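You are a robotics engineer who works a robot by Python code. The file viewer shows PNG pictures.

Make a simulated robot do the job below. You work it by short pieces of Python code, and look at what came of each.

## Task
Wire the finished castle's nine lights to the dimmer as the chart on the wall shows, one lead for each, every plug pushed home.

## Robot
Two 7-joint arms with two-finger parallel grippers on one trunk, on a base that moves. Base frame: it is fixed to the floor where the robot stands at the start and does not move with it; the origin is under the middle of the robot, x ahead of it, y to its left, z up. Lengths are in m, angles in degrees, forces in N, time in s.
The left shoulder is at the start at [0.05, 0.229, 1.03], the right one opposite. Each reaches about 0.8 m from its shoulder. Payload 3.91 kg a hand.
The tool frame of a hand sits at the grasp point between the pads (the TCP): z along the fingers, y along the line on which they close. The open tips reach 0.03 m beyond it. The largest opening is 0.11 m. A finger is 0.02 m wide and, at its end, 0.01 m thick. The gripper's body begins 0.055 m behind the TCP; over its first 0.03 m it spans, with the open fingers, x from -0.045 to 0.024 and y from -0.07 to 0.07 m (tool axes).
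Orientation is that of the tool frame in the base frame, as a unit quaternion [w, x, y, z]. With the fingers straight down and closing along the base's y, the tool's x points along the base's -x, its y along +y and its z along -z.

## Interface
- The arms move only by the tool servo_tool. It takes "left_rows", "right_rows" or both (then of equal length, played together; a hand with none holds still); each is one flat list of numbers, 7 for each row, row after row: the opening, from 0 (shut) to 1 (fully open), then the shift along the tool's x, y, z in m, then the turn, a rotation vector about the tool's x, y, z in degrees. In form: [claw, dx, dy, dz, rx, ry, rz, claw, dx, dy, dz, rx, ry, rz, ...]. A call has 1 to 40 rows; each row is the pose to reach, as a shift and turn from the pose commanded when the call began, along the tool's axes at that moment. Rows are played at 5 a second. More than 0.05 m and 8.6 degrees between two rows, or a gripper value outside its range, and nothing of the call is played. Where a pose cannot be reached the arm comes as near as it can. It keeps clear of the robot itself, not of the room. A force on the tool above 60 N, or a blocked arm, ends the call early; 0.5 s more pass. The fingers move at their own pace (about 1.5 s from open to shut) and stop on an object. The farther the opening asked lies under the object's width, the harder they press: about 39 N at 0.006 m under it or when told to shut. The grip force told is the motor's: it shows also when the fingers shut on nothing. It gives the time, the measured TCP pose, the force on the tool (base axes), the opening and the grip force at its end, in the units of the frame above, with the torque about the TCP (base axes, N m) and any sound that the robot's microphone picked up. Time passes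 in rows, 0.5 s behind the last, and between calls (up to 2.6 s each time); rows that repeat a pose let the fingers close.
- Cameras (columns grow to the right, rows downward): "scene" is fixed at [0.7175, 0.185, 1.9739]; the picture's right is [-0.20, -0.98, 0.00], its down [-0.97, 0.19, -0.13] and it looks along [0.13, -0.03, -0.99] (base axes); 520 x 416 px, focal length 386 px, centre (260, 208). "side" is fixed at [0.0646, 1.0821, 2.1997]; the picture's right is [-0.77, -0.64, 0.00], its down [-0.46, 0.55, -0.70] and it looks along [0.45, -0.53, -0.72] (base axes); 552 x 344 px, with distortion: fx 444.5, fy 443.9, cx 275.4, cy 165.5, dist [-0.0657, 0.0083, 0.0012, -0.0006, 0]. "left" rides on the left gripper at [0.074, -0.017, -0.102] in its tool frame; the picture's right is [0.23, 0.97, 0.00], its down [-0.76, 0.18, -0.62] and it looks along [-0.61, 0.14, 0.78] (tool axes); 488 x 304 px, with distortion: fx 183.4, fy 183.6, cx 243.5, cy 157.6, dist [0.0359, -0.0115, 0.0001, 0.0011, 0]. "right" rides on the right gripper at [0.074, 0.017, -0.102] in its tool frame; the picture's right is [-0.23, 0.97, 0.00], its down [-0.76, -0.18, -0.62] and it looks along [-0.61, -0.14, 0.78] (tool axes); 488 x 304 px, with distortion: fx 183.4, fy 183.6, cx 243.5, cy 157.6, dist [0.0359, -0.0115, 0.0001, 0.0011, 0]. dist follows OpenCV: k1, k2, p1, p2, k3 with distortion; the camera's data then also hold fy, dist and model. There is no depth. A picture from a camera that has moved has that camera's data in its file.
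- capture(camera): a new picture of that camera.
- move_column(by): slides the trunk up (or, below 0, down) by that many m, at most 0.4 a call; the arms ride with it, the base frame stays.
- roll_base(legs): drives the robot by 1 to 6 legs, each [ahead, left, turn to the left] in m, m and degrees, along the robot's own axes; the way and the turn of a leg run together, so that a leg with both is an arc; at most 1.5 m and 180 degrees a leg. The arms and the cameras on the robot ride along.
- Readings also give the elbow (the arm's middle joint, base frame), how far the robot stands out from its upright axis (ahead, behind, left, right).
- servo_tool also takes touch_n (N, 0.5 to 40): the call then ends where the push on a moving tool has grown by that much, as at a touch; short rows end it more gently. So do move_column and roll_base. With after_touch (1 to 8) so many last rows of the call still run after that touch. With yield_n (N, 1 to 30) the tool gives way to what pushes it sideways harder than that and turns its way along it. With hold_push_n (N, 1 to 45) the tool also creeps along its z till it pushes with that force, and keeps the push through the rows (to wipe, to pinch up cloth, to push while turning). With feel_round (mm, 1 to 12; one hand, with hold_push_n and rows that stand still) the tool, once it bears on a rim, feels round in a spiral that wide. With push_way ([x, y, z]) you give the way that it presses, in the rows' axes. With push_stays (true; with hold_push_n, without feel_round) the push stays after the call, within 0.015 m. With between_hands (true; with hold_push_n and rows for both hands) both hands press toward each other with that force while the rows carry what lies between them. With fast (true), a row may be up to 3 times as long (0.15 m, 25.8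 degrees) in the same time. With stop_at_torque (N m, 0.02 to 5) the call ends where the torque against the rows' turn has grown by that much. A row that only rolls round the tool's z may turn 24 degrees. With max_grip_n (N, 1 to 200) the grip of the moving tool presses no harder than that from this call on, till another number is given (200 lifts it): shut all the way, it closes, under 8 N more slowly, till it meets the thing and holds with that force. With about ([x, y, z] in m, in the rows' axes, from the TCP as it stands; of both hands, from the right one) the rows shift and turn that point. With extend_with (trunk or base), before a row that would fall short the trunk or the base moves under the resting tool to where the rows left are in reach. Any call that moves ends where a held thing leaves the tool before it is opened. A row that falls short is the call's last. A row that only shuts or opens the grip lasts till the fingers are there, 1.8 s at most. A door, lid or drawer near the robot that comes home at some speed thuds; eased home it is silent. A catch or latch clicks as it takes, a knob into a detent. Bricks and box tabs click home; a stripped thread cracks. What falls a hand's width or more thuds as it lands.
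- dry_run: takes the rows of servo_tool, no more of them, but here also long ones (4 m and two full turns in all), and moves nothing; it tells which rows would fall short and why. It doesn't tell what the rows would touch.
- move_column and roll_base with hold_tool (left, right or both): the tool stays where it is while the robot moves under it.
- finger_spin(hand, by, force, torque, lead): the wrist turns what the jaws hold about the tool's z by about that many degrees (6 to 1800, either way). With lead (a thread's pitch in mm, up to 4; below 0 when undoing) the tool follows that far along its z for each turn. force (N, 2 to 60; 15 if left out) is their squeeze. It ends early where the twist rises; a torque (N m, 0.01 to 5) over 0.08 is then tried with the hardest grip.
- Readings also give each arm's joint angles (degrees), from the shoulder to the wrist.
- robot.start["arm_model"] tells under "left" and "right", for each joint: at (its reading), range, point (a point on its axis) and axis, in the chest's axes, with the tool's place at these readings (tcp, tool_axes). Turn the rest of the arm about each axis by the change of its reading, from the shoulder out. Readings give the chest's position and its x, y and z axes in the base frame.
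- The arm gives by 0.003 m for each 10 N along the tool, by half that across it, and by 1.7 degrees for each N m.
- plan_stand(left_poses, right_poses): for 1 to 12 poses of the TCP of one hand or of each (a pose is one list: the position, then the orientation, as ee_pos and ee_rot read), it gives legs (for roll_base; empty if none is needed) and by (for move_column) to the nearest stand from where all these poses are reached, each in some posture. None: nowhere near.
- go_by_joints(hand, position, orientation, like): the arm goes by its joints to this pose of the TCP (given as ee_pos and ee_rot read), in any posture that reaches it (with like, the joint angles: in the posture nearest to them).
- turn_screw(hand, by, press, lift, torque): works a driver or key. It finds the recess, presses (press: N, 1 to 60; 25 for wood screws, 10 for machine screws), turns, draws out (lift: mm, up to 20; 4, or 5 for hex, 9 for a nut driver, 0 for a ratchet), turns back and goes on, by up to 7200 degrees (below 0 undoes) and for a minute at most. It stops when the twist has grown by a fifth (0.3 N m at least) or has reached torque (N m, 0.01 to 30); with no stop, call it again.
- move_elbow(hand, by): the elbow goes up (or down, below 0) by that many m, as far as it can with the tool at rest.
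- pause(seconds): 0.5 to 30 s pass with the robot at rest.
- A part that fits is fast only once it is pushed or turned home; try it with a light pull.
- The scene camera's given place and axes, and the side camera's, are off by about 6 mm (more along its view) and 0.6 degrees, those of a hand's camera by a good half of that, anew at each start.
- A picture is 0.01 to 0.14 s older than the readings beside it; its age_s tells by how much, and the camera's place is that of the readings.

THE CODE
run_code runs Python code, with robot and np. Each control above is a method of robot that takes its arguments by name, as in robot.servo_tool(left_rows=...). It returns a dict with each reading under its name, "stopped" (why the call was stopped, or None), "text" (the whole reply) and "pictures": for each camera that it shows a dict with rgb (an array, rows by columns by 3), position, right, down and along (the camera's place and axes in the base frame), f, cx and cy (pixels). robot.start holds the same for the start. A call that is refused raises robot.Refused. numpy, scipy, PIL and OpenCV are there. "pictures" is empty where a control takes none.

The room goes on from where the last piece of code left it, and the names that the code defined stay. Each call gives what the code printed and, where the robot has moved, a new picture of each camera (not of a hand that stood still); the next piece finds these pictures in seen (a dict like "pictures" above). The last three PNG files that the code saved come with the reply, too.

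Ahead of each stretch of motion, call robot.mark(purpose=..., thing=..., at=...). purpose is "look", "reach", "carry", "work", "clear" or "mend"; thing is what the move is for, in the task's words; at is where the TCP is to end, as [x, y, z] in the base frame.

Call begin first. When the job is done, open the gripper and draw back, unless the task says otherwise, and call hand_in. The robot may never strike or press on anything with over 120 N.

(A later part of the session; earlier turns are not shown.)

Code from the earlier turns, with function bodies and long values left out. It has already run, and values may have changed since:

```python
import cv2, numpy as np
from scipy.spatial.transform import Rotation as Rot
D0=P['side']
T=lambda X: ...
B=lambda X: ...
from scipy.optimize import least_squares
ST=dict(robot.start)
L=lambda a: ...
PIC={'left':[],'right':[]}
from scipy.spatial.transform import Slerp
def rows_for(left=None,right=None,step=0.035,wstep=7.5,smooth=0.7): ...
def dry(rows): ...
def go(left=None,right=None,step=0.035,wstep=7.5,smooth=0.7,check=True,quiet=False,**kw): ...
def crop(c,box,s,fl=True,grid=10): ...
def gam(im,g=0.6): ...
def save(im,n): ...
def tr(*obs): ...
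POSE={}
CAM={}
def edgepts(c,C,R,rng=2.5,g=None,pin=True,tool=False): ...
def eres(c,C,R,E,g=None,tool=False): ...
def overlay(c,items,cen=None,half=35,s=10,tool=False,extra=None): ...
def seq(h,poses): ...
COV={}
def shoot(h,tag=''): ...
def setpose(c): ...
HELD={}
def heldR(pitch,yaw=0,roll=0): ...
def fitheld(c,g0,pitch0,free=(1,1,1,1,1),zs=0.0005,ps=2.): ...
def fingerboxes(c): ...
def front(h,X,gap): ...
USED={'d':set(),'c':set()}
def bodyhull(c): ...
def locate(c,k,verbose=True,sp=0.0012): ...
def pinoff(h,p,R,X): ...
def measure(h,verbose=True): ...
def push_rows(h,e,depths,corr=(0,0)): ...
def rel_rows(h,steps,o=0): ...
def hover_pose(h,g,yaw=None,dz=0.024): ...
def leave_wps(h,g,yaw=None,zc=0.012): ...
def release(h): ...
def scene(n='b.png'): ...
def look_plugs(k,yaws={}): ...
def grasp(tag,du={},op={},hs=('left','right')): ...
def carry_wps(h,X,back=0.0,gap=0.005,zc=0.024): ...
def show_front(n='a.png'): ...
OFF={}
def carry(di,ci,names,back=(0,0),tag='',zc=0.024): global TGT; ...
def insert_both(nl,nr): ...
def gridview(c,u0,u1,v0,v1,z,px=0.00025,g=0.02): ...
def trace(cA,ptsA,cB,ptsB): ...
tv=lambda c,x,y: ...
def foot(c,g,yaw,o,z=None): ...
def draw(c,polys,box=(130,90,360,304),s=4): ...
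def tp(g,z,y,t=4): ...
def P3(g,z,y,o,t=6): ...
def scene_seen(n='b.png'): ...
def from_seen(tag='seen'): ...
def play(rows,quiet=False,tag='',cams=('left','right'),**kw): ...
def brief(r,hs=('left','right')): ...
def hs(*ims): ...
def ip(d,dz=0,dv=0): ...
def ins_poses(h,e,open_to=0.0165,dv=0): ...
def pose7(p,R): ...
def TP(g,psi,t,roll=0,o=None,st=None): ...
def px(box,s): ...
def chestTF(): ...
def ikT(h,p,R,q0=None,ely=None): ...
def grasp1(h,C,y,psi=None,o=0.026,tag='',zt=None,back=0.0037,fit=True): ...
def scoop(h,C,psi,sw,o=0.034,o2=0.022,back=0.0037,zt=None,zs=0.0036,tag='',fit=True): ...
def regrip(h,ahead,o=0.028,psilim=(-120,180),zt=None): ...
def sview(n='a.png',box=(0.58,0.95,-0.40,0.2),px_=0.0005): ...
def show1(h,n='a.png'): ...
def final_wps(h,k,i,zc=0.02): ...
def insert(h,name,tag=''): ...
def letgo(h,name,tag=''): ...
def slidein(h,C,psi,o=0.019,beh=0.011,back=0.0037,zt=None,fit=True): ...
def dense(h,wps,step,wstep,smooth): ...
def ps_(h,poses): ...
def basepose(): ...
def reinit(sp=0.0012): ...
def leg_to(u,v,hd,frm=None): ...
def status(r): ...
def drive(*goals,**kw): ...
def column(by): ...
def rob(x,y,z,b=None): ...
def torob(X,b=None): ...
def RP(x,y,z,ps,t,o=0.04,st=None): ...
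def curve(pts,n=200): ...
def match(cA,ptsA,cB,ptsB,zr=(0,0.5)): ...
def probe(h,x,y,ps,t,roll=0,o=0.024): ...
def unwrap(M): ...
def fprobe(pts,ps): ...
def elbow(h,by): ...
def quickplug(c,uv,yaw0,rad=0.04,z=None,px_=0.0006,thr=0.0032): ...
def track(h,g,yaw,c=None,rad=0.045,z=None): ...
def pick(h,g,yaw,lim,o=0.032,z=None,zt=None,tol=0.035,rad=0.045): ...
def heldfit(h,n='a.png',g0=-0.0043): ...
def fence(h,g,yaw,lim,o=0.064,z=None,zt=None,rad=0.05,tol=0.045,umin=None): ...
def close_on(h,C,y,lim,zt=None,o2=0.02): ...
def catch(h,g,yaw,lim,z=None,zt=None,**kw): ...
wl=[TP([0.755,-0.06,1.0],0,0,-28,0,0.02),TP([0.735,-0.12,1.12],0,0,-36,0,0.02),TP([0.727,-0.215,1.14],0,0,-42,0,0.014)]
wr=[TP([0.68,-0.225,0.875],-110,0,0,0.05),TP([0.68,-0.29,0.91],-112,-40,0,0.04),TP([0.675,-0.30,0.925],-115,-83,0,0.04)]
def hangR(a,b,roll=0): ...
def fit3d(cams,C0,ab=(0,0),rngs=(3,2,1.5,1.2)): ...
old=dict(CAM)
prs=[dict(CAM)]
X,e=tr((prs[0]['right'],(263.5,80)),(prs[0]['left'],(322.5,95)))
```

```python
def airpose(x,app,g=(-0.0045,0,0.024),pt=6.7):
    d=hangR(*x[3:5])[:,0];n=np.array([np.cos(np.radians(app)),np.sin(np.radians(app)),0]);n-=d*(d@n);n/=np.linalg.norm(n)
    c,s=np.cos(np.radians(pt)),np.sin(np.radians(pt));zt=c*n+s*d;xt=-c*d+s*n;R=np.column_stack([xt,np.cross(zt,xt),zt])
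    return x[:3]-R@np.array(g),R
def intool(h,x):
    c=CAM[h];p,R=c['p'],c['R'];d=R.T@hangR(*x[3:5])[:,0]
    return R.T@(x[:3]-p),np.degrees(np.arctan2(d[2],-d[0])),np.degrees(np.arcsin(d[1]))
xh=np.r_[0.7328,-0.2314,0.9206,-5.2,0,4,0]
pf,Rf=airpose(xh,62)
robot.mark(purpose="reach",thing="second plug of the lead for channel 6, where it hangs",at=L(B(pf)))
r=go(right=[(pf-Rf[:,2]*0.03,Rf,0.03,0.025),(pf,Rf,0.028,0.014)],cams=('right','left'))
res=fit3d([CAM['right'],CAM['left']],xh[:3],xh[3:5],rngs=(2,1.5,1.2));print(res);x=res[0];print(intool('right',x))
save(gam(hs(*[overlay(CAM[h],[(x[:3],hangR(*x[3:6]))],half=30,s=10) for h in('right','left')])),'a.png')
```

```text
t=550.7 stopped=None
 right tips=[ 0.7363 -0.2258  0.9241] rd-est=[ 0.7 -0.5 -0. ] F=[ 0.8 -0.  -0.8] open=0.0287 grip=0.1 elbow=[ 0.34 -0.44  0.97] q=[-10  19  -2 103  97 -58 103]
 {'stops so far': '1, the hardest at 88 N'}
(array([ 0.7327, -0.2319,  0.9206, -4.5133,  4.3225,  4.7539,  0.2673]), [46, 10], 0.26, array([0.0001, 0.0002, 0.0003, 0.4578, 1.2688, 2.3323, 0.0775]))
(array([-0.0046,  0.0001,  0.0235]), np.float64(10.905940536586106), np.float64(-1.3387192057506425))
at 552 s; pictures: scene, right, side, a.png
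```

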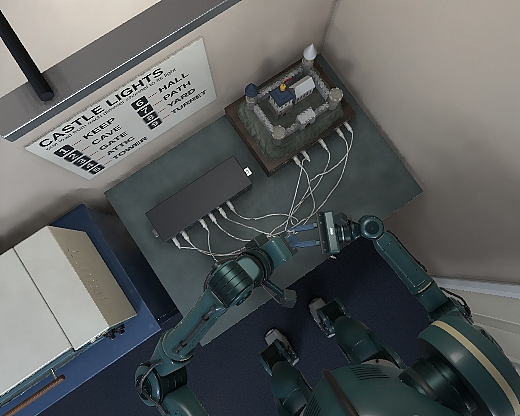

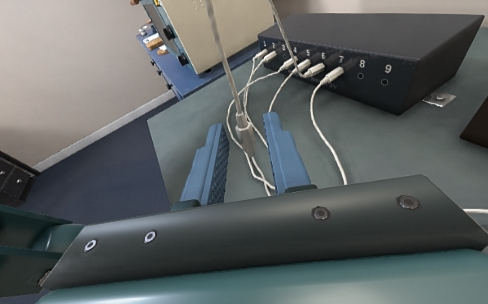

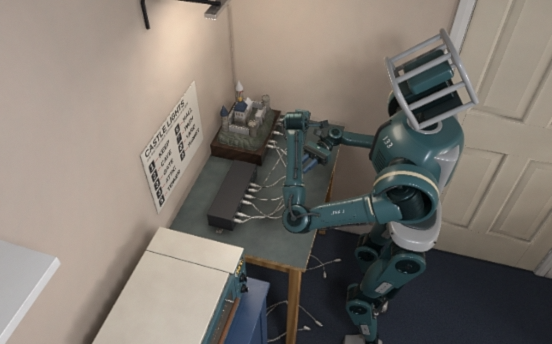

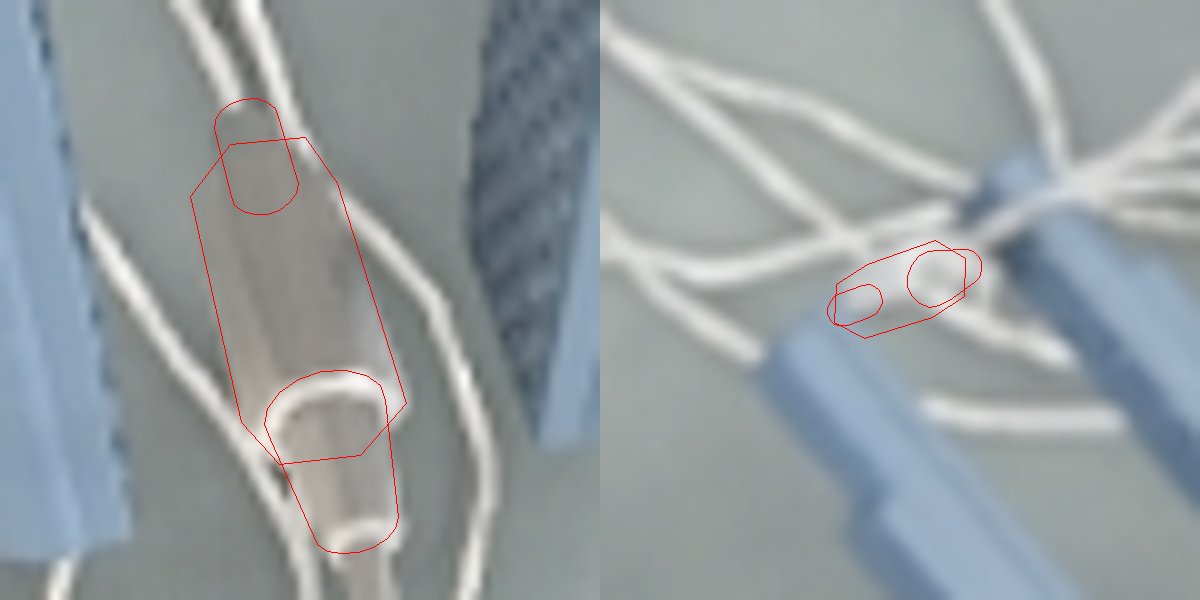

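```python
p,R=POSE['right']
r=play({'right':seq('right',[(p,R,0)])},cams=('right','left'))
x,m,e=fitheld(CAM['right'],np.array([-0.0046,0,0.0236]),7.5,zs=0.0006,ps=2.0);print(x,m,e)
save(gam(hs(overlay(CAM['right'],[(x[:3],heldR(*x[3:6]))],tool=True,half=30,s=10),overlay(CAM['left'],[(p+R@x[:3],R@heldR(*x[3:6]))],half=30,s=10))),'a.png')
```

```text
t=556.8 stopped=None
 right tips=[ 0.7364 -0.2258  0.9241] rd-est=[ 0.7 -0.4 -0. ] F=[ 0.2 -0.7  0.7] open=0.0105 grip=38.7 elbow=[ 0.34 -0.44  0.97] q=[-10  19  -2 103  97 -58 103]
 {'left_mean force': [0.06, 0.28, -0.8], 'right_mean force': [0.23, 0.22, -0.16], 'stops so far': '1, the hardest at 88 N'}
[-0.0046 -0.0001  0.0236  7.7397 -0.7085  0.9157  0.008 ] 19 0.3119465180602429
at 559 s; pictures: scene, right, side, a.png
```

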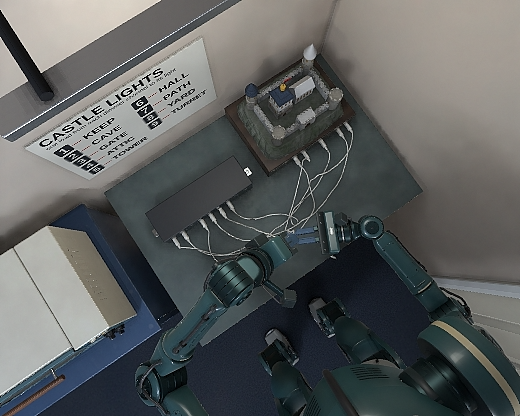

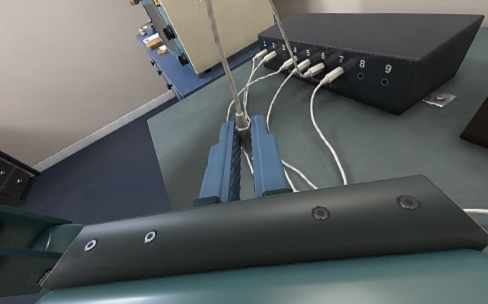

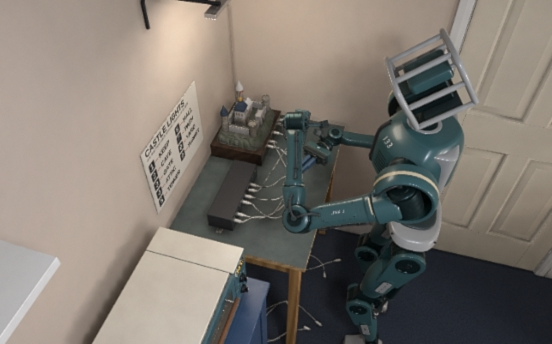

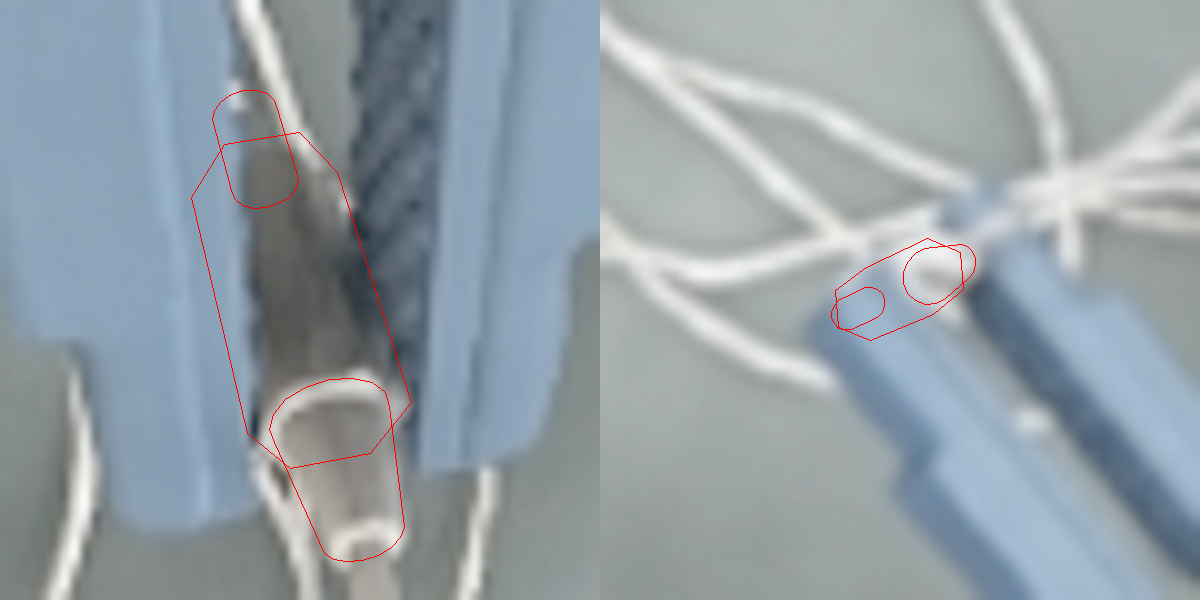

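```python
HELD['right']=(np.array([-0.0046,0,0.0236]),7.5);TGT={'right':('c',1)};OFF.clear()
wl=[TP([0.75,-0.13,1.06],0,0,-40,0,0.025),TP([0.775,-0.105,0.965],0,0,-32,0,0.025)]
wr=[TP([0.74,-0.235,0.93],-100,-45,0,0)]
rows=rows_for(left=wl,right=wr)
ex=seq('left',[TP([0.775,-0.105,0.965],0,0,-32,0.035)]*2);rows['left']=np.vstack([rows['left'],ex]);rows['right']=np.vstack([rows['right']]+[rows['right'][-1]]*2)
t=dry(rows);print(t)
if 'every row' in t:
    robot.mark(purpose="clear",thing="cable of the lead for channel 6",at=L(B(wl[-1][0])))
    r=play(rows,cams=())
    wl=[TP([0.765,-0.06,1.01],0,4,-30,0.035),TP([0.73,0.03,1.0],0,12,-15,0.035)]
    wr=[TP([0.77,-0.285,0.925],-65,0,0,0),TP([0.845,-0.345,0.90],-12,7.5,0,0)]+final_wps('right','c',1)
    robot.mark(purpose="carry",thing="plug to the castle's HALL socket",at=L(B(wr[-1][0])))
    r=go(left=wl,right=wr,cams=('right',));show1('right')
```

```text
every row is in reach
t=565.8 stopped=None
 left tips=[ 0.7753 -0.1048  0.9654] rd-est=[0.9 0.6 1.1] F=[-0.2  0.2 -0.2] open=0.0353 grip=0.1 elbow=[0.59 0.24 1.09] q=[ 50  27 -56  97  74 -79  55]
 right tips=[ 0.7399 -0.2351  0.9297] rd-est=[-0.5 -0.4 -1.4] F=[-0.2  0.7  0.5] open=0.0105 grip=39.0 elbow=[ 0.45 -0.51  1.01] q=[ 14  35 -20 109  74 -78 130]
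 {'left_mean force': [-0.11, -0.11, 0.22], 'right_mean force': [0.06, -0.14, -0.08], 'stops so far': '1, the hardest at 88 N'}
t=571.1 stopped=None
 left tips=[0.7299 0.0303 1.0001] rd-est=[-0.2  1.   0.4] F=[ 1.1 -0.6  0.3] open=0.0353 grip=0.0 elbow=[0.54 0.34 1.13] q=[ 50  49 -55 124  66 -88  65]
 right tips=[ 0.8902 -0.3553  0.8544] rd-est=[-0.4  1.3 -0.5] F=[ 0.1  0.1 -0.2] open=0.0104 grip=39.5 elbow=[ 0.6  -0.49  1.1 ] q=[ 54  32 -61  69  55 -80  31]
 {'stops so far': '1, the hardest at 88 N'}
 held right [-0.0038 -0.      0.0236  7.7437 -0.3442  2.8943 -0.4211] 30 0.22
right sockets [(1, 0.95), (5, 0.95), (7, 0.92)] res [ 0.   0.1 -0.  -0.1 -0.  -0. ] dp [0.2 0.7 0.5] dr [ 0.06 -0.   -0.06] sd [0.3 0.2 0.3]
 pin-socket mm [-4.9  0.9  1.2]
at 572 s; pictures: scene, right, left, side, a.png
```

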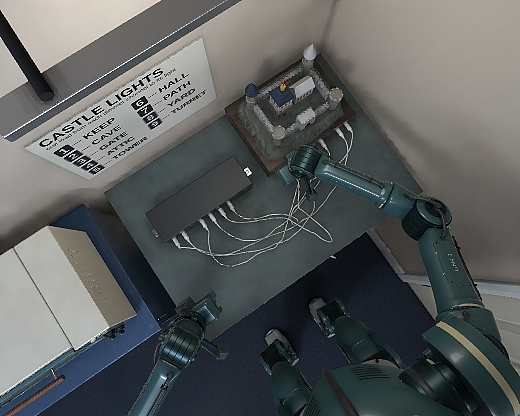

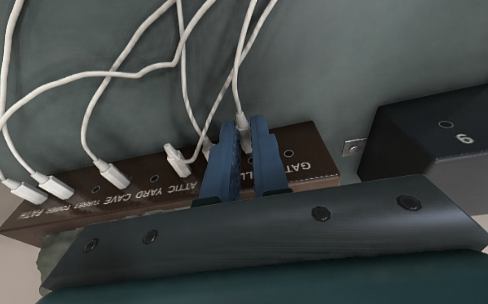

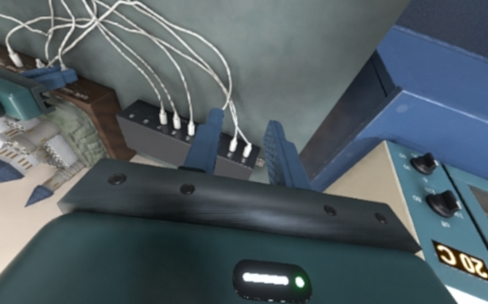

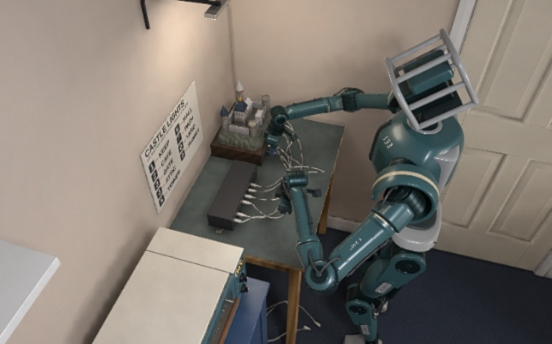

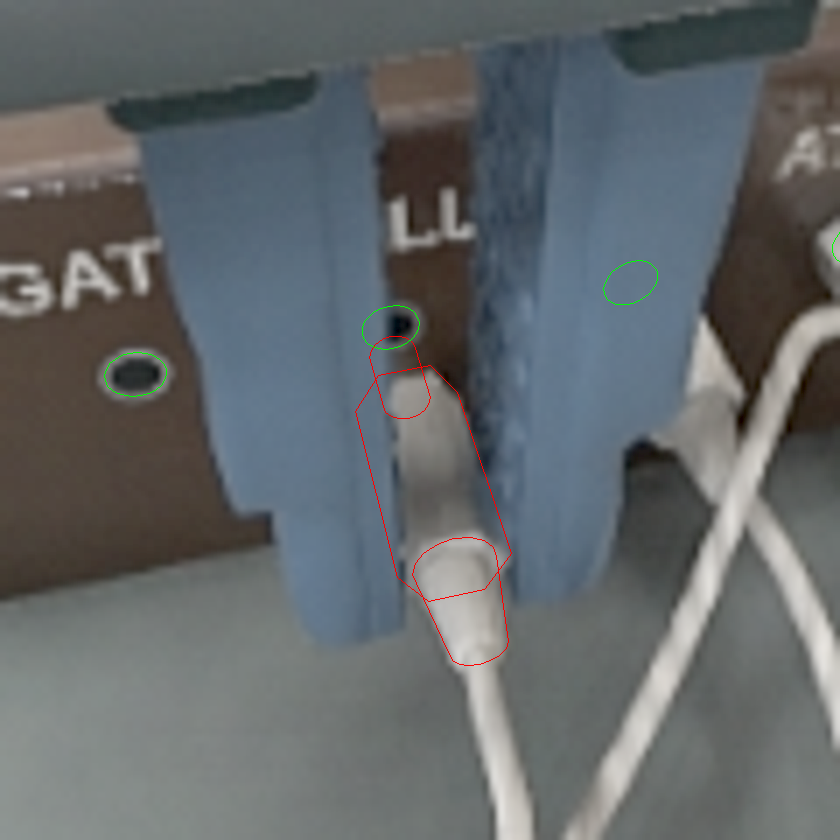

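```python
HELD['right']=(np.array([-0.0042,0,0.0242]),7.5);OFF.clear()
ok,r=insert('right','castle HALL')
if ok:letgo('right','castle HALL')
print(ok,USED)
```

```text
t=575.3 stopped=None
 right tips=[ 0.9109 -0.3562  0.8541] rd-est=[-6.8  1.1 -0.2] F=[-15.8  -0.1   5.5] open=0.0105 grip=39.1 elbow=[ 0.61 -0.48  1.11] q=[ 56  29 -61  62  56 -79  28]
 {'heard': 'snap', 'stops so far': '1, the hardest at 88 N'}
  depth/offset mm [9.  0.  0.8] n 3
t=577.3 stopped=None
 right tips=[ 0.9045 -0.3562  0.8542] rd-est=[0.5 0.2 0.3] F=[-0.1 -0.1  0.3] open=0.0183 grip=0.1 elbow=[ 0.6  -0.48  1.11] q=[ 55  30 -60  64  55 -78  29]
 {'stops so far': '1, the hardest at 88 N'}
True {'d': {0, 1, 3, 4, 5, 6}, 'c': {1, 2, 3, 5, 7, 8}}
at 578 s; pictures: scene, right, side
```

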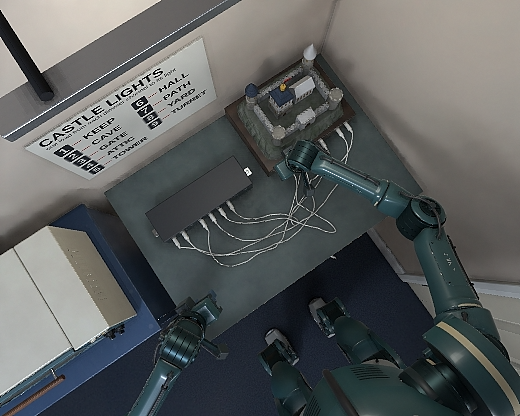

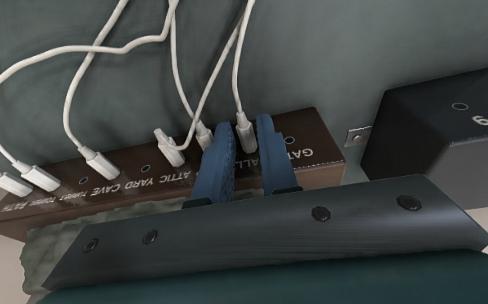

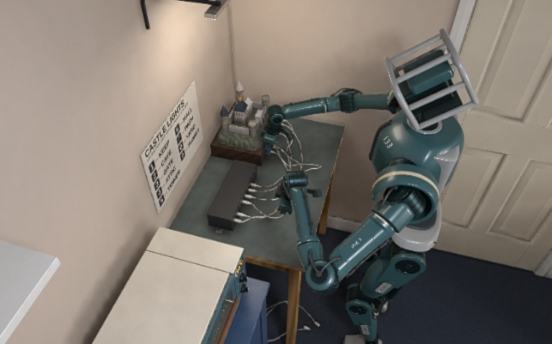

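```python
cf=[k for k in PIC['left'] if abs(k['p'][0]-0.597)<0.01 and k['p'][2]<0.82][-1]
cd=D0|{'rgb':seen['side']['rgb']}
save(gam(hs(gridview(cf,0.42,0.92,-0.60,0.20,0.004,px=0.0008,g=0.05),gridview(cd,0.42,0.92,-0.60,0.20,0.004,px=0.0008,g=0.05)),0.6),'a.png')
```

```text
at 578 s; pictures: a.png
```

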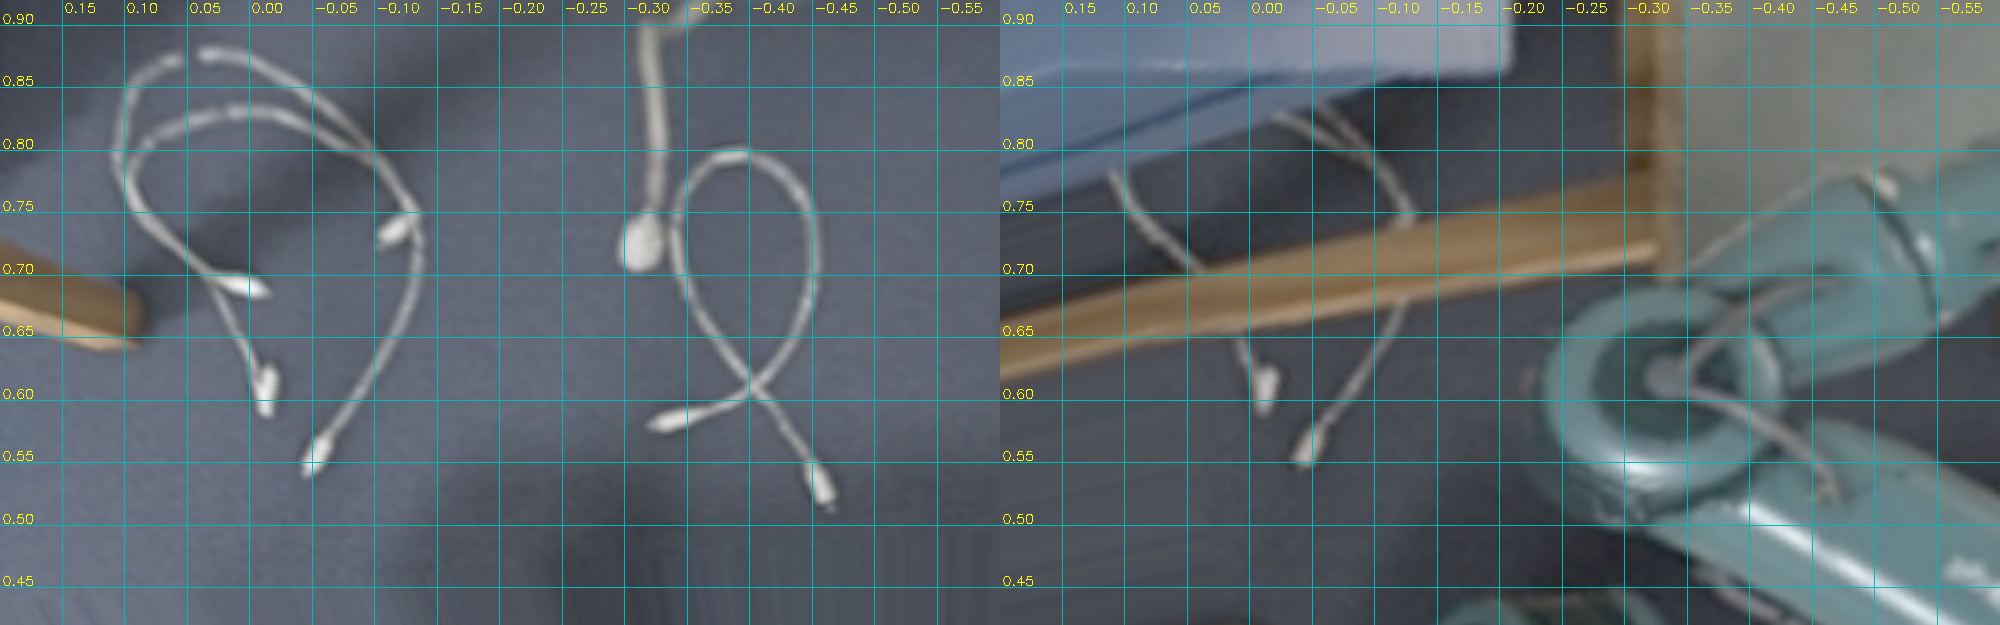

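```python
p0,R0=POSE['right']
wr=[(p0+[-0.003,0,0.024],R0,None,0.014),(p0+[-0.04,0.01,0.06],R0,0.03),TP([0.77,-0.19,0.93],25,0,0,0.04)]
robot.mark(purpose="clear",thing="plug in HALL",at=L(B(wr[-1][0])))
r=go(right=wr,cams=())
if not r['stopped']:
    robot.mark(purpose="mend",thing="leads on the floor: stand beside the next one",at=L(B(rob(0.45,-0.076,0.48,b=[0.15,-0.13,90]))))
    r=drive((0.15,-0.13,90))
    print('right elbow u',T(ST['right_elbow']))
```

```text
t=582.1 stopped=None
 right tips=[ 0.7699 -0.1901  0.93  ] rd-est=[-0.3 -0.5 -0. ] F=[0.1 1.4 0.3] open=0.0398 grip=0.0 elbow=[ 0.62 -0.45  1.11] q=[  56   23  -66   95   60 -100   38]
 {'stops so far': '1, the hardest at 88 N'}
t 586.9 stopped None base [ 0.151 -0.128 88.908  1.26 ] out [0.498, 0.295, 0.522, 0.402] heard None [-0.48, 0.023]
   left [0.016 0.286 1.   ] elbow [-0.3   0.1   1.13] q [ 50  49 -55 124  66 -87  65] F [-0.  -0.3 -0.1] 0.0353
   right [0.236 0.321 0.93 ] elbow [0.49 0.16 1.11] q [  56   23  -66   95   60 -100   38] F [0.3 0.1 0.4] 0.0398
right elbow u [0.4889 0.1643 1.1053]
at 587 s; pictures: scene, right, left, side
```

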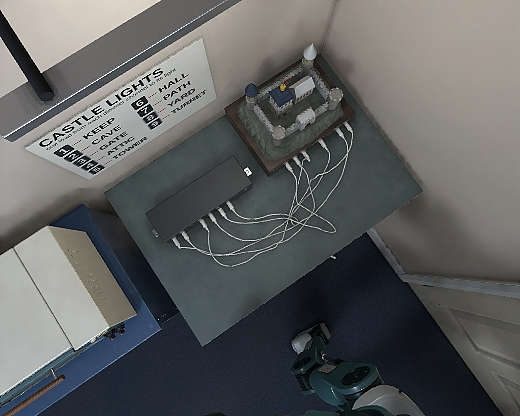

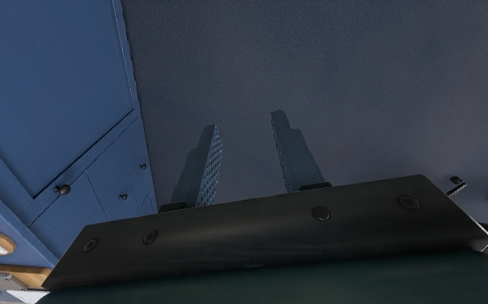

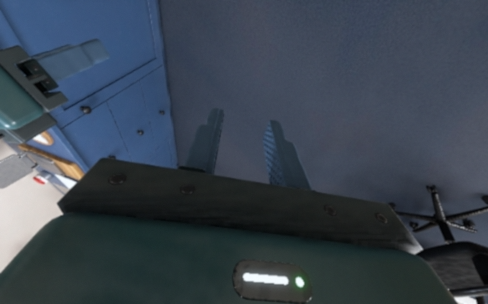

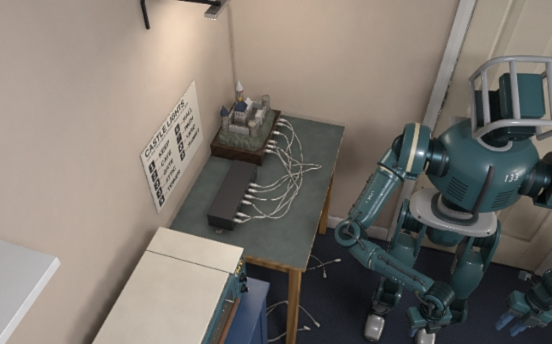

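```python
r=column(-0.4)
if not r['stopped']:r=column(ST['trunk travel left (down, up)'][0])
hd=basepose()[2];gA=np.array([0.562,-0.05])
wr=[RP(0.45,-0.11,0.27,35,3,0.05),RP(0.33,-0.255,0.10,50,7,0.05),RP(0.18,-0.355,0.06,65,7,0.05),TP([gA[0]+0.002,gA[1],0.035],160,7,0,0.05,0.025)]
def elbowpath(h,wps,n=4):
    q=np.array(ST[h+'_joint angles']);p0,R0=POSE[h]
    for w in wps:
        sl=Slerp([0,1],Rot.from_matrix([R0,w[1]]))
        for s in np.arange(1,n+1)/n:
            o=ikT(h,p0+(w[0]-p0)*s,sl(s).as_matrix(),q0=q);q=o[0]
            if s in(0.5,1):print(o[0].astype(int),o[1],o[3],'r %.2f'%np.hypot(*torob(o[3])[:2]))
        p0,R0=w[0],w[1]
elbowpath('right',wr);print(dry(rows_for(right=wr)))
```

```text
t 596.8 stopped None base [ 0.15  -0.128 88.926  0.859] out [0.498, 0.295, 0.522, 0.401] heard None [-0.08, 0.423]
   left [0.016 0.286 0.601] elbow [-0.3   0.1   0.73] q [ 50  49 -55 124  66 -87  65] F [-0.7 -0.9  0.6] 0.0353
   right [0.237 0.323 0.53 ] elbow [0.49 0.16 0.7 ] q [  56   23  -66   95   60 -100   38] F [-0.1  0.1  0.7] 0.0398
t 598.7 stopped None base [ 0.151 -0.127 88.926  0.78 ] out [0.498, 0.295, 0.522, 0.402] heard None [0.0, 0.503]
   left [0.016 0.286 0.522] elbow [-0.3   0.1   0.65] q [ 50  49 -55 124  66 -88  65] F [-0.3 -0.1  0.9] 0.0353
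   right [0.236 0.322 0.45 ] elbow [0.49 0.16 0.63] q [  57   23  -66   95   60 -100   38] F [0.2 0.5 0.5] 0.0398
[ 50  25 -71  89  53 -87  28] 0.0 [0.5  0.14 0.6 ] r 0.44
[ 44  24 -75  78  49 -73  18] 0.0 [0.49 0.12 0.57] r 0.42
[ 34  34 -79  78  46 -56   9] 0.0 [0.54 0.07 0.56] r 0.44
[ 26  37 -83  66  49 -35  -6] 0.0 [0.55 0.03 0.55] r 0.43
[ 20  44 -87  68  46 -26 -11] 0.0 [ 0.58 -0.    0.56] r 0.45
[ 14  48 -92  65  45 -14 -17] 0.0 [ 0.6  -0.03  0.56] r 0.46
[ 10  48 -93  60  44  -6 -19] 0.0 [ 0.6  -0.05  0.56] r 0.46
[  6  47 -97  51  44   3 -20] 0.0 [ 0.59 -0.06  0.55] r 0.44
every row is in reach
at 601 s; pictures: scene, right, left, side
```

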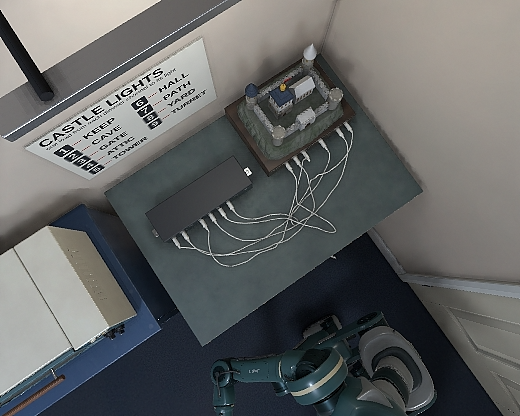

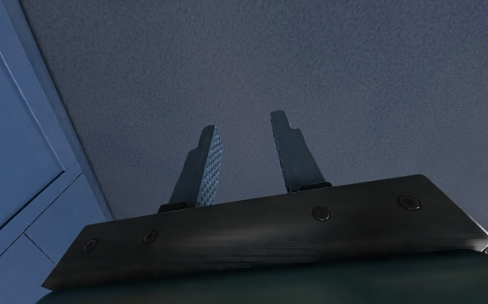

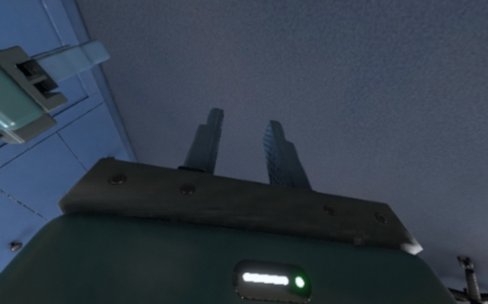

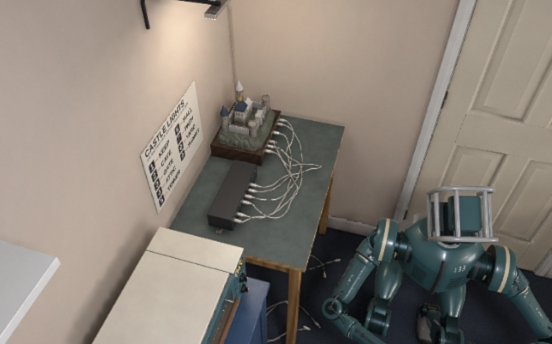

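```python
robot.mark(purpose="mend",thing="plug of a lead on the floor",at=L(B(tp(gA,0.0,160,7)[0])))
r=go(right=wr,check=False,cams=('right',));status(r)
cA=CAM['right'];f=track('right',gA,160,z=0.0052)
save(gam(gridview(cA,0.47,0.65,-0.14,0.04,0.0052,px=0.00025,g=0.02)),'a.png')
```

```text
t=607.8 stopped=None
 right tips=[ 0.5651 -0.0497  0.0347] rd-est=[ 0.3 -0.2 -0.3] F=[ 0.6 -0.5  0.1] open=0.0502 grip=0.1 elbow=[ 0.59 -0.06  0.55] q=[  7  47 -98  51  47   3 -23]
 {'stops so far': '1, the hardest at 88 N'}
t 607.8 stopped None base [ 0.151 -0.127 88.926  0.78 ] out [0.437, 0.295, 0.522, 0.52] heard None [0.0, 0.503]
   left [0.016 0.286 0.522] elbow [-0.3   0.1   0.65] q [ 50  49 -55 124  66 -87  65] F [-0.7  0.2 -0.1] 0.0353
   right [ 0.565 -0.05   0.035] elbow [ 0.59 -0.06  0.55] q [  7  47 -98  51  47   3 -23] F [ 0.6 -0.5  0.1] 0.0502
plug [ 0.5577 -0.0418  0.0052] 143.9 (69, 0.24, np.float64(-0.46)) blob 212
at 609 s; pictures: scene, right, side, a.png
```

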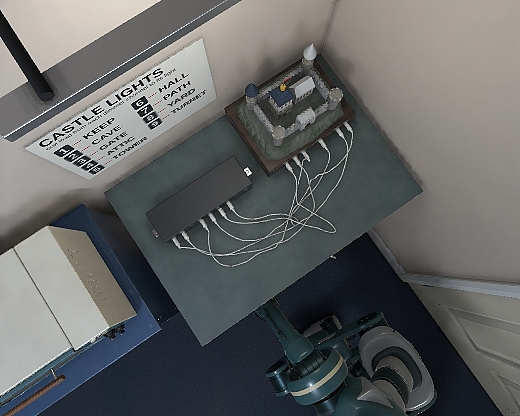

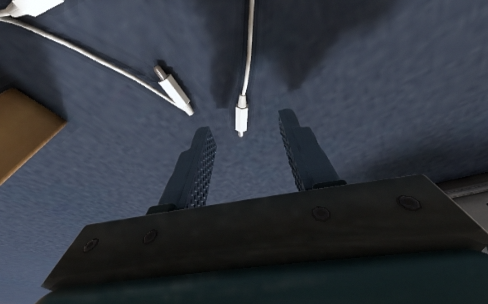

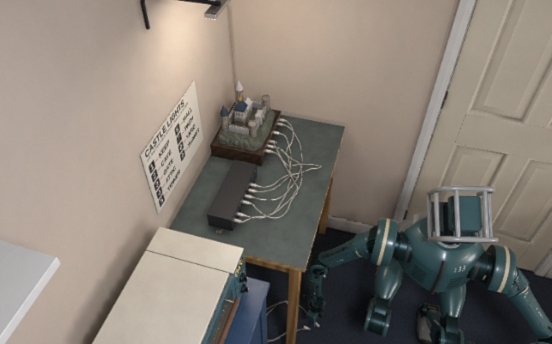

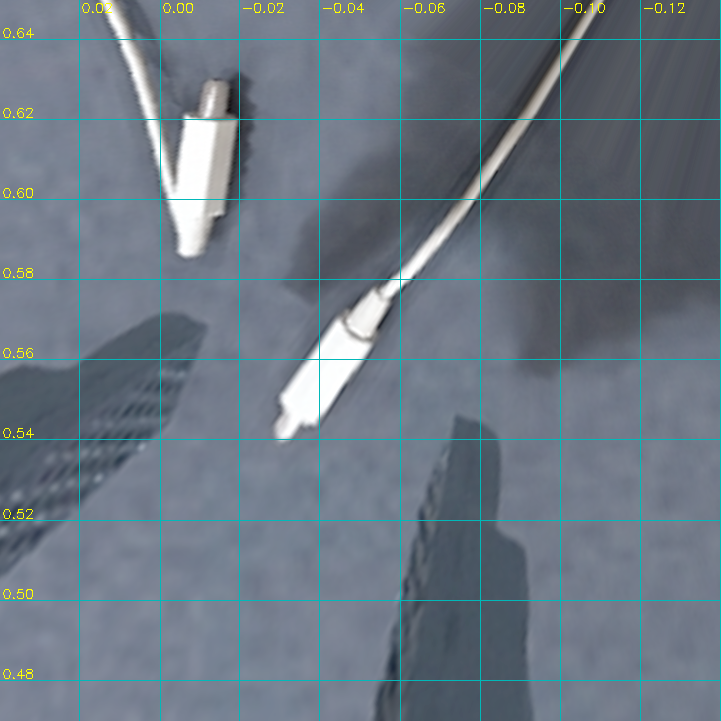

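```python
setpose(shoot('right'))
r=pick('right',np.array([0.558,-0.042]),144,(90,200),o=0.028,z=0.0052,zt=-0.0004,rad=0.025)
```

```text
plug [ 0.5574 -0.0416  0.0052] 143.4 (66, 0.27, np.float64(-0.44)) blob 221
t=615.7 stopped=None
 right tips=[ 0.5605 -0.0438 -0.0004] rd-est=[1.8 0.3 2.2] F=[-0.7 -2.9 13.3] open=0.0106 grip=38.7 elbow=[ 0.54 -0.05  0.52] q=[   9   35 -112   33   53   12    1]
 {'stops so far': '1, the hardest at 88 N'}
 held right [-0.0063 -0.0002  0.0253  6.8691 -0.1295 -3.3491 -0.0749] 26 0.2
at 617 s; pictures: scene, right, side, a.png, b.png
```

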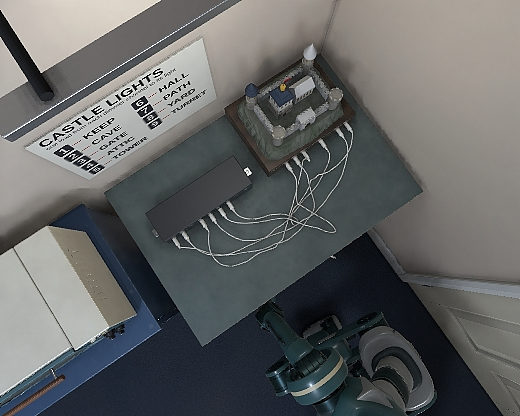

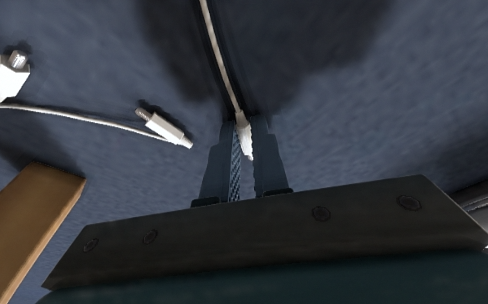

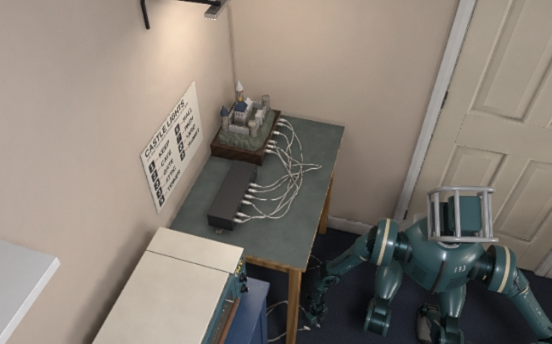

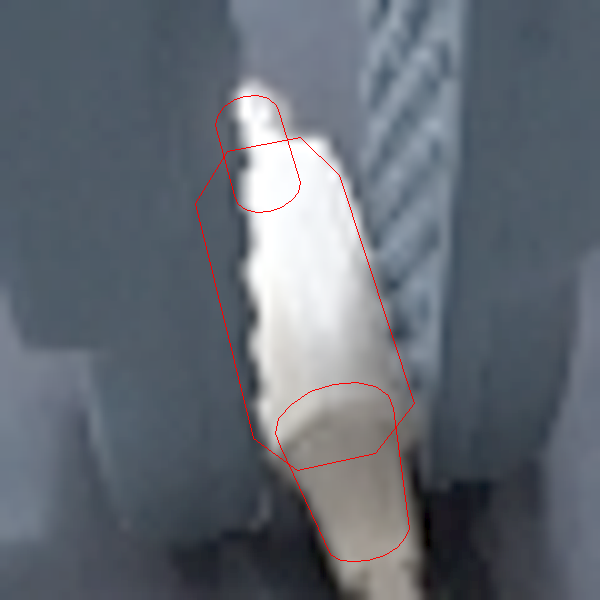

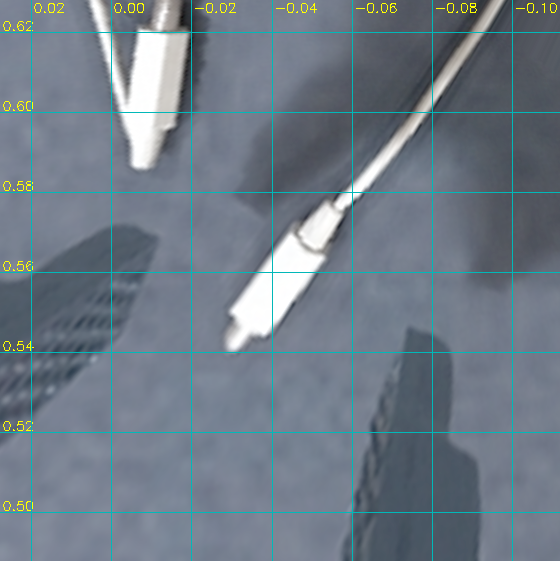

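```python
COV['right']=COV['right']+np.diag([0.001**2]*3+[0]*3)
wr=[TP([0.559,-0.044,0.03],144,7,0,0,0.015),TP([0.535,-0.055,0.085],146,7,0,0,0.025)]
robot.mark(purpose="carry",thing="lead from the floor, up to the table",at=L(B([0.40,-0.055,0.485])))
r=go(right=wr,cams=('right',))
x,m,e=fitheld(CAM['right'],np.array([-0.0055,0,0.024]),6.7,zs=0.0015,ps=1.5);print(x,m,e)
save(gam(overlay(CAM['right'],[(x[:3],heldR(*x[3:6]))],tool=True,half=30,s=10)),'a.png')
b=basepose();r=drive((0.01,b[1],b[2]))
if not r['stopped'] and T(ST['right_elbow'])[0]<0.53:r=column(0.4)
```

```text
t=620.0 stopped=None
 right tips=[ 0.5357 -0.0548  0.084 ] rd-est=[ 0.4  0.  -0.7] F=[-0.3 -0.6  0.3] open=0.0106 grip=38.9 elbow=[ 0.62 -0.15  0.59] q=[-21  52 -52  75  32 -15 -19]
 {'stops so far': '1, the hardest at 88 N'}
[-0.0047 -0.0002  0.0233  6.3984 -0.5201 10.1576  0.0915] 14 0.12684617608494933
t 623.6 stopped None base [ 0.01  -0.127 88.926  0.779] out [0.437, 0.295, 0.522, 0.534] heard None [0.001, 0.504]
   left [-0.126  0.288  0.52 ] elbow [-0.44  0.1   0.65] q [ 50  49 -55 124  66 -87  65] F [0.2 0.  0.5] 0.0353
   right [ 0.395 -0.055  0.084] elbow [ 0.47 -0.15  0.59] q [-21  52 -52  75  32 -16 -20] F [ 0.4  1.2 -0.1] 0.0106
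t 629.3 stopped None base [ 0.01  -0.127 88.926  1.178] out [0.437, 0.295, 0.522, 0.534] heard None [-0.399, 0.104]
   left [-0.126  0.287  0.918] elbow [-0.44  0.11  1.05] q [ 50  49 -55 124  66 -87  65] F [-0.9  0.  -0.2] 0.0353
   right [ 0.394 -0.053  0.484] elbow [ 0.48 -0.15  0.99] q [-21  52 -52  75  32 -16 -20] F [-0.3 -1.   0.3] 0.0106
at 630 s; pictures: scene, right, left, side, a.png
```

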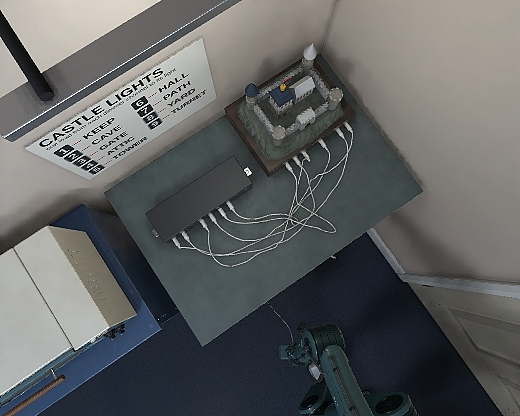

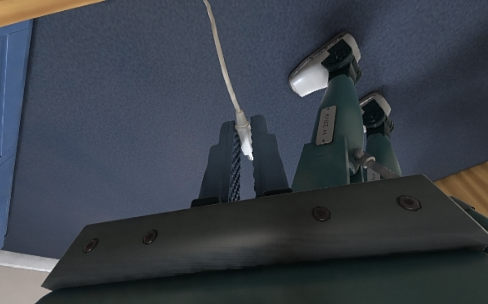

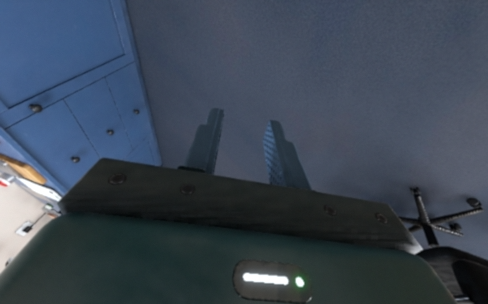

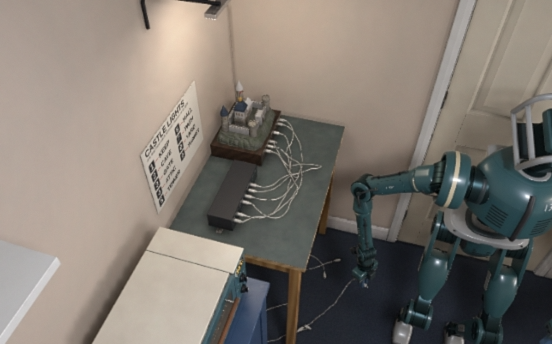

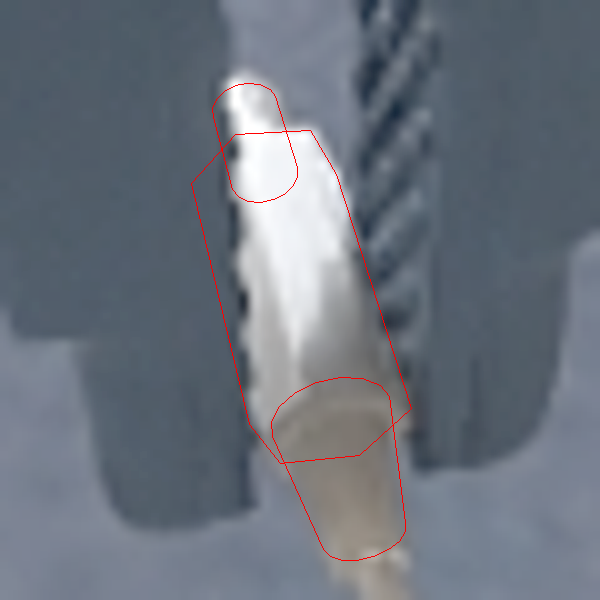

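```python
save(gam(crop(D0|{'rgb':seen['side']['rgb']},(255,250,385,344),9,False),0.55),'a.png')
hd=basepose()[2]
wr=[RP(0.33,-0.34,0.66,45,25,0),RP(0.50,-0.22,0.95,35,50,0),RP(0.53,-0.10,1.28,32,75,0),RP(0.47,-0.01,1.55,35,84,0)]
elbowpath('right',wr)
wl=[RP(0.40,0.27,0.98,0,15,0.035)]
print(dry(rows_for(left=wl,right=wr,step=0.04)))
```

```text
[-14  65 -50  93  47 -21 -18] 0.0 [ 0.51 -0.11  1.03] r 0.50
[ -2  69 -45 100  65 -28 -22] 0.0 [ 0.52 -0.08  1.05] r 0.51
[  5  73 -35 116  62 -35  -4] 0.0 [ 0.53 -0.06  1.08] r 0.52
[ 24  63 -30 121  60 -50   8] 0.0 [ 0.51 -0.01  1.05] r 0.51
[ 45  53 -28 127  58 -65  22] 0.0 [0.48 0.07 1.05] r 0.51
[ 71  36 -31 120  53 -77  31] 0.0 [0.42 0.16 1.11] r 0.50
[ 93  24 -32 108  55 -85  34] 0.0 [0.36 0.2  1.21] r 0.48
[113  12 -33  86  56 -86  31] 0.0 [0.3  0.19 1.31] r 0.43
every row is in reach
at 634 s; pictures: scene, side, a.png
```

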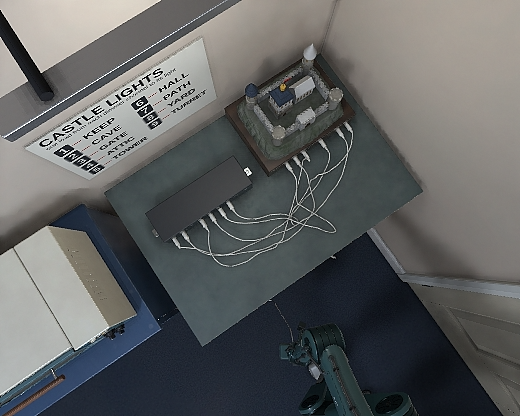

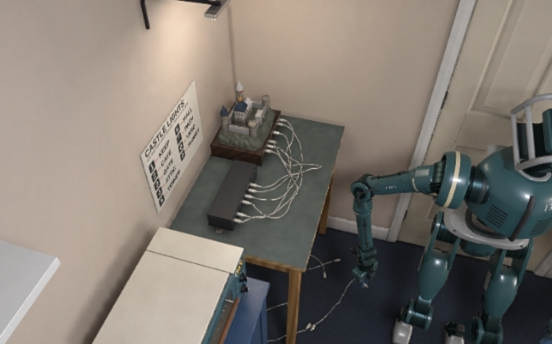

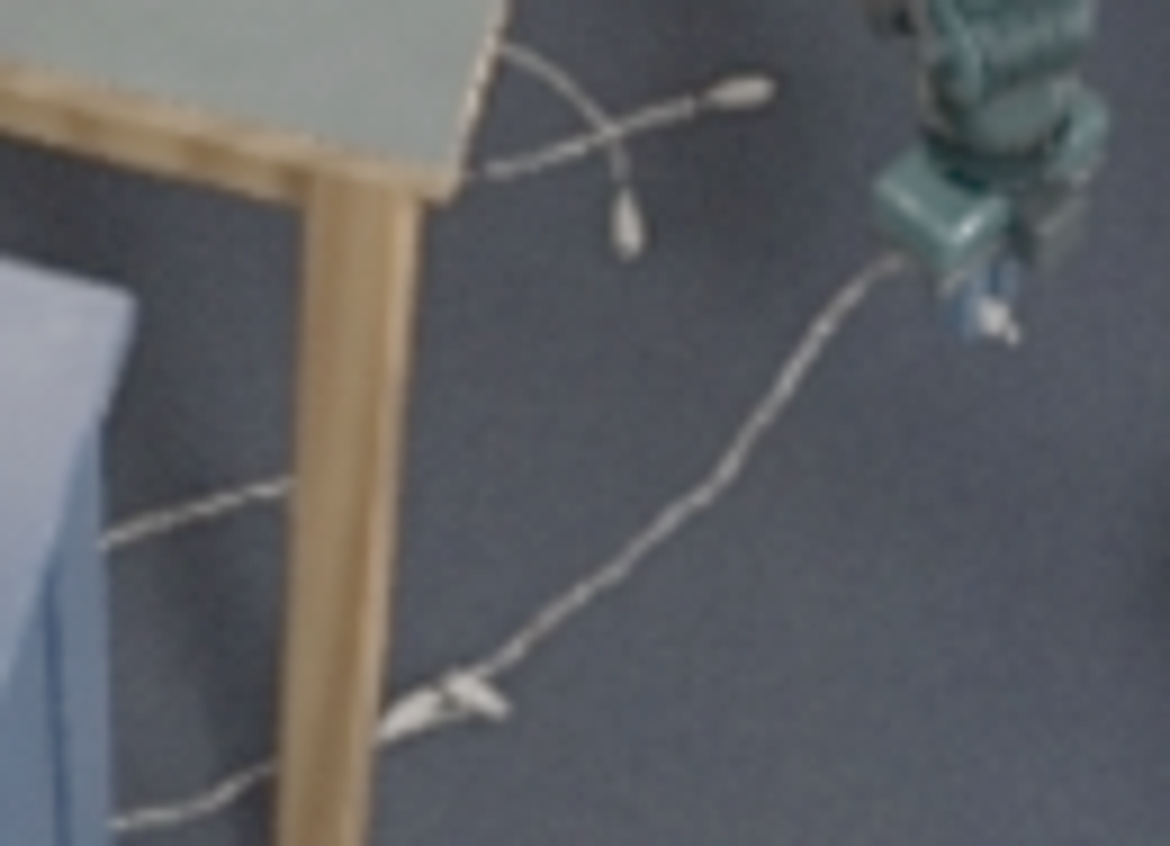

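```python
robot.mark(purpose="carry",thing="lead from the floor, up to the table",at=L(B(wr[1][0])))
r=go(left=wl,right=wr[:2],step=0.04,check=False,cams=())
```

```text
t=639.2 stopped=None
 left tips=[-0.2528  0.2772  0.9809] rd-est=[-0.3 -0.5  1. ] F=[-0.2 -0.2  0.3] open=0.0353 grip=0.1 elbow=[-0.49  0.06  1.11] q=[ 56  66 -48 130  73 -98  56]
 right tips=[0.2411 0.368  0.9509] rd-est=[-0.1 -0.1 -0.2] F=[-0.5 -0.3 -0.5] open=0.0106 grip=38.6 elbow=[ 0.51 -0.01  1.06] q=[ 25  64 -31 121  61 -48   9]
 {'stops so far': '1, the hardest at 88 N'}
at 640 s; pictures: scene, right, left, side
```

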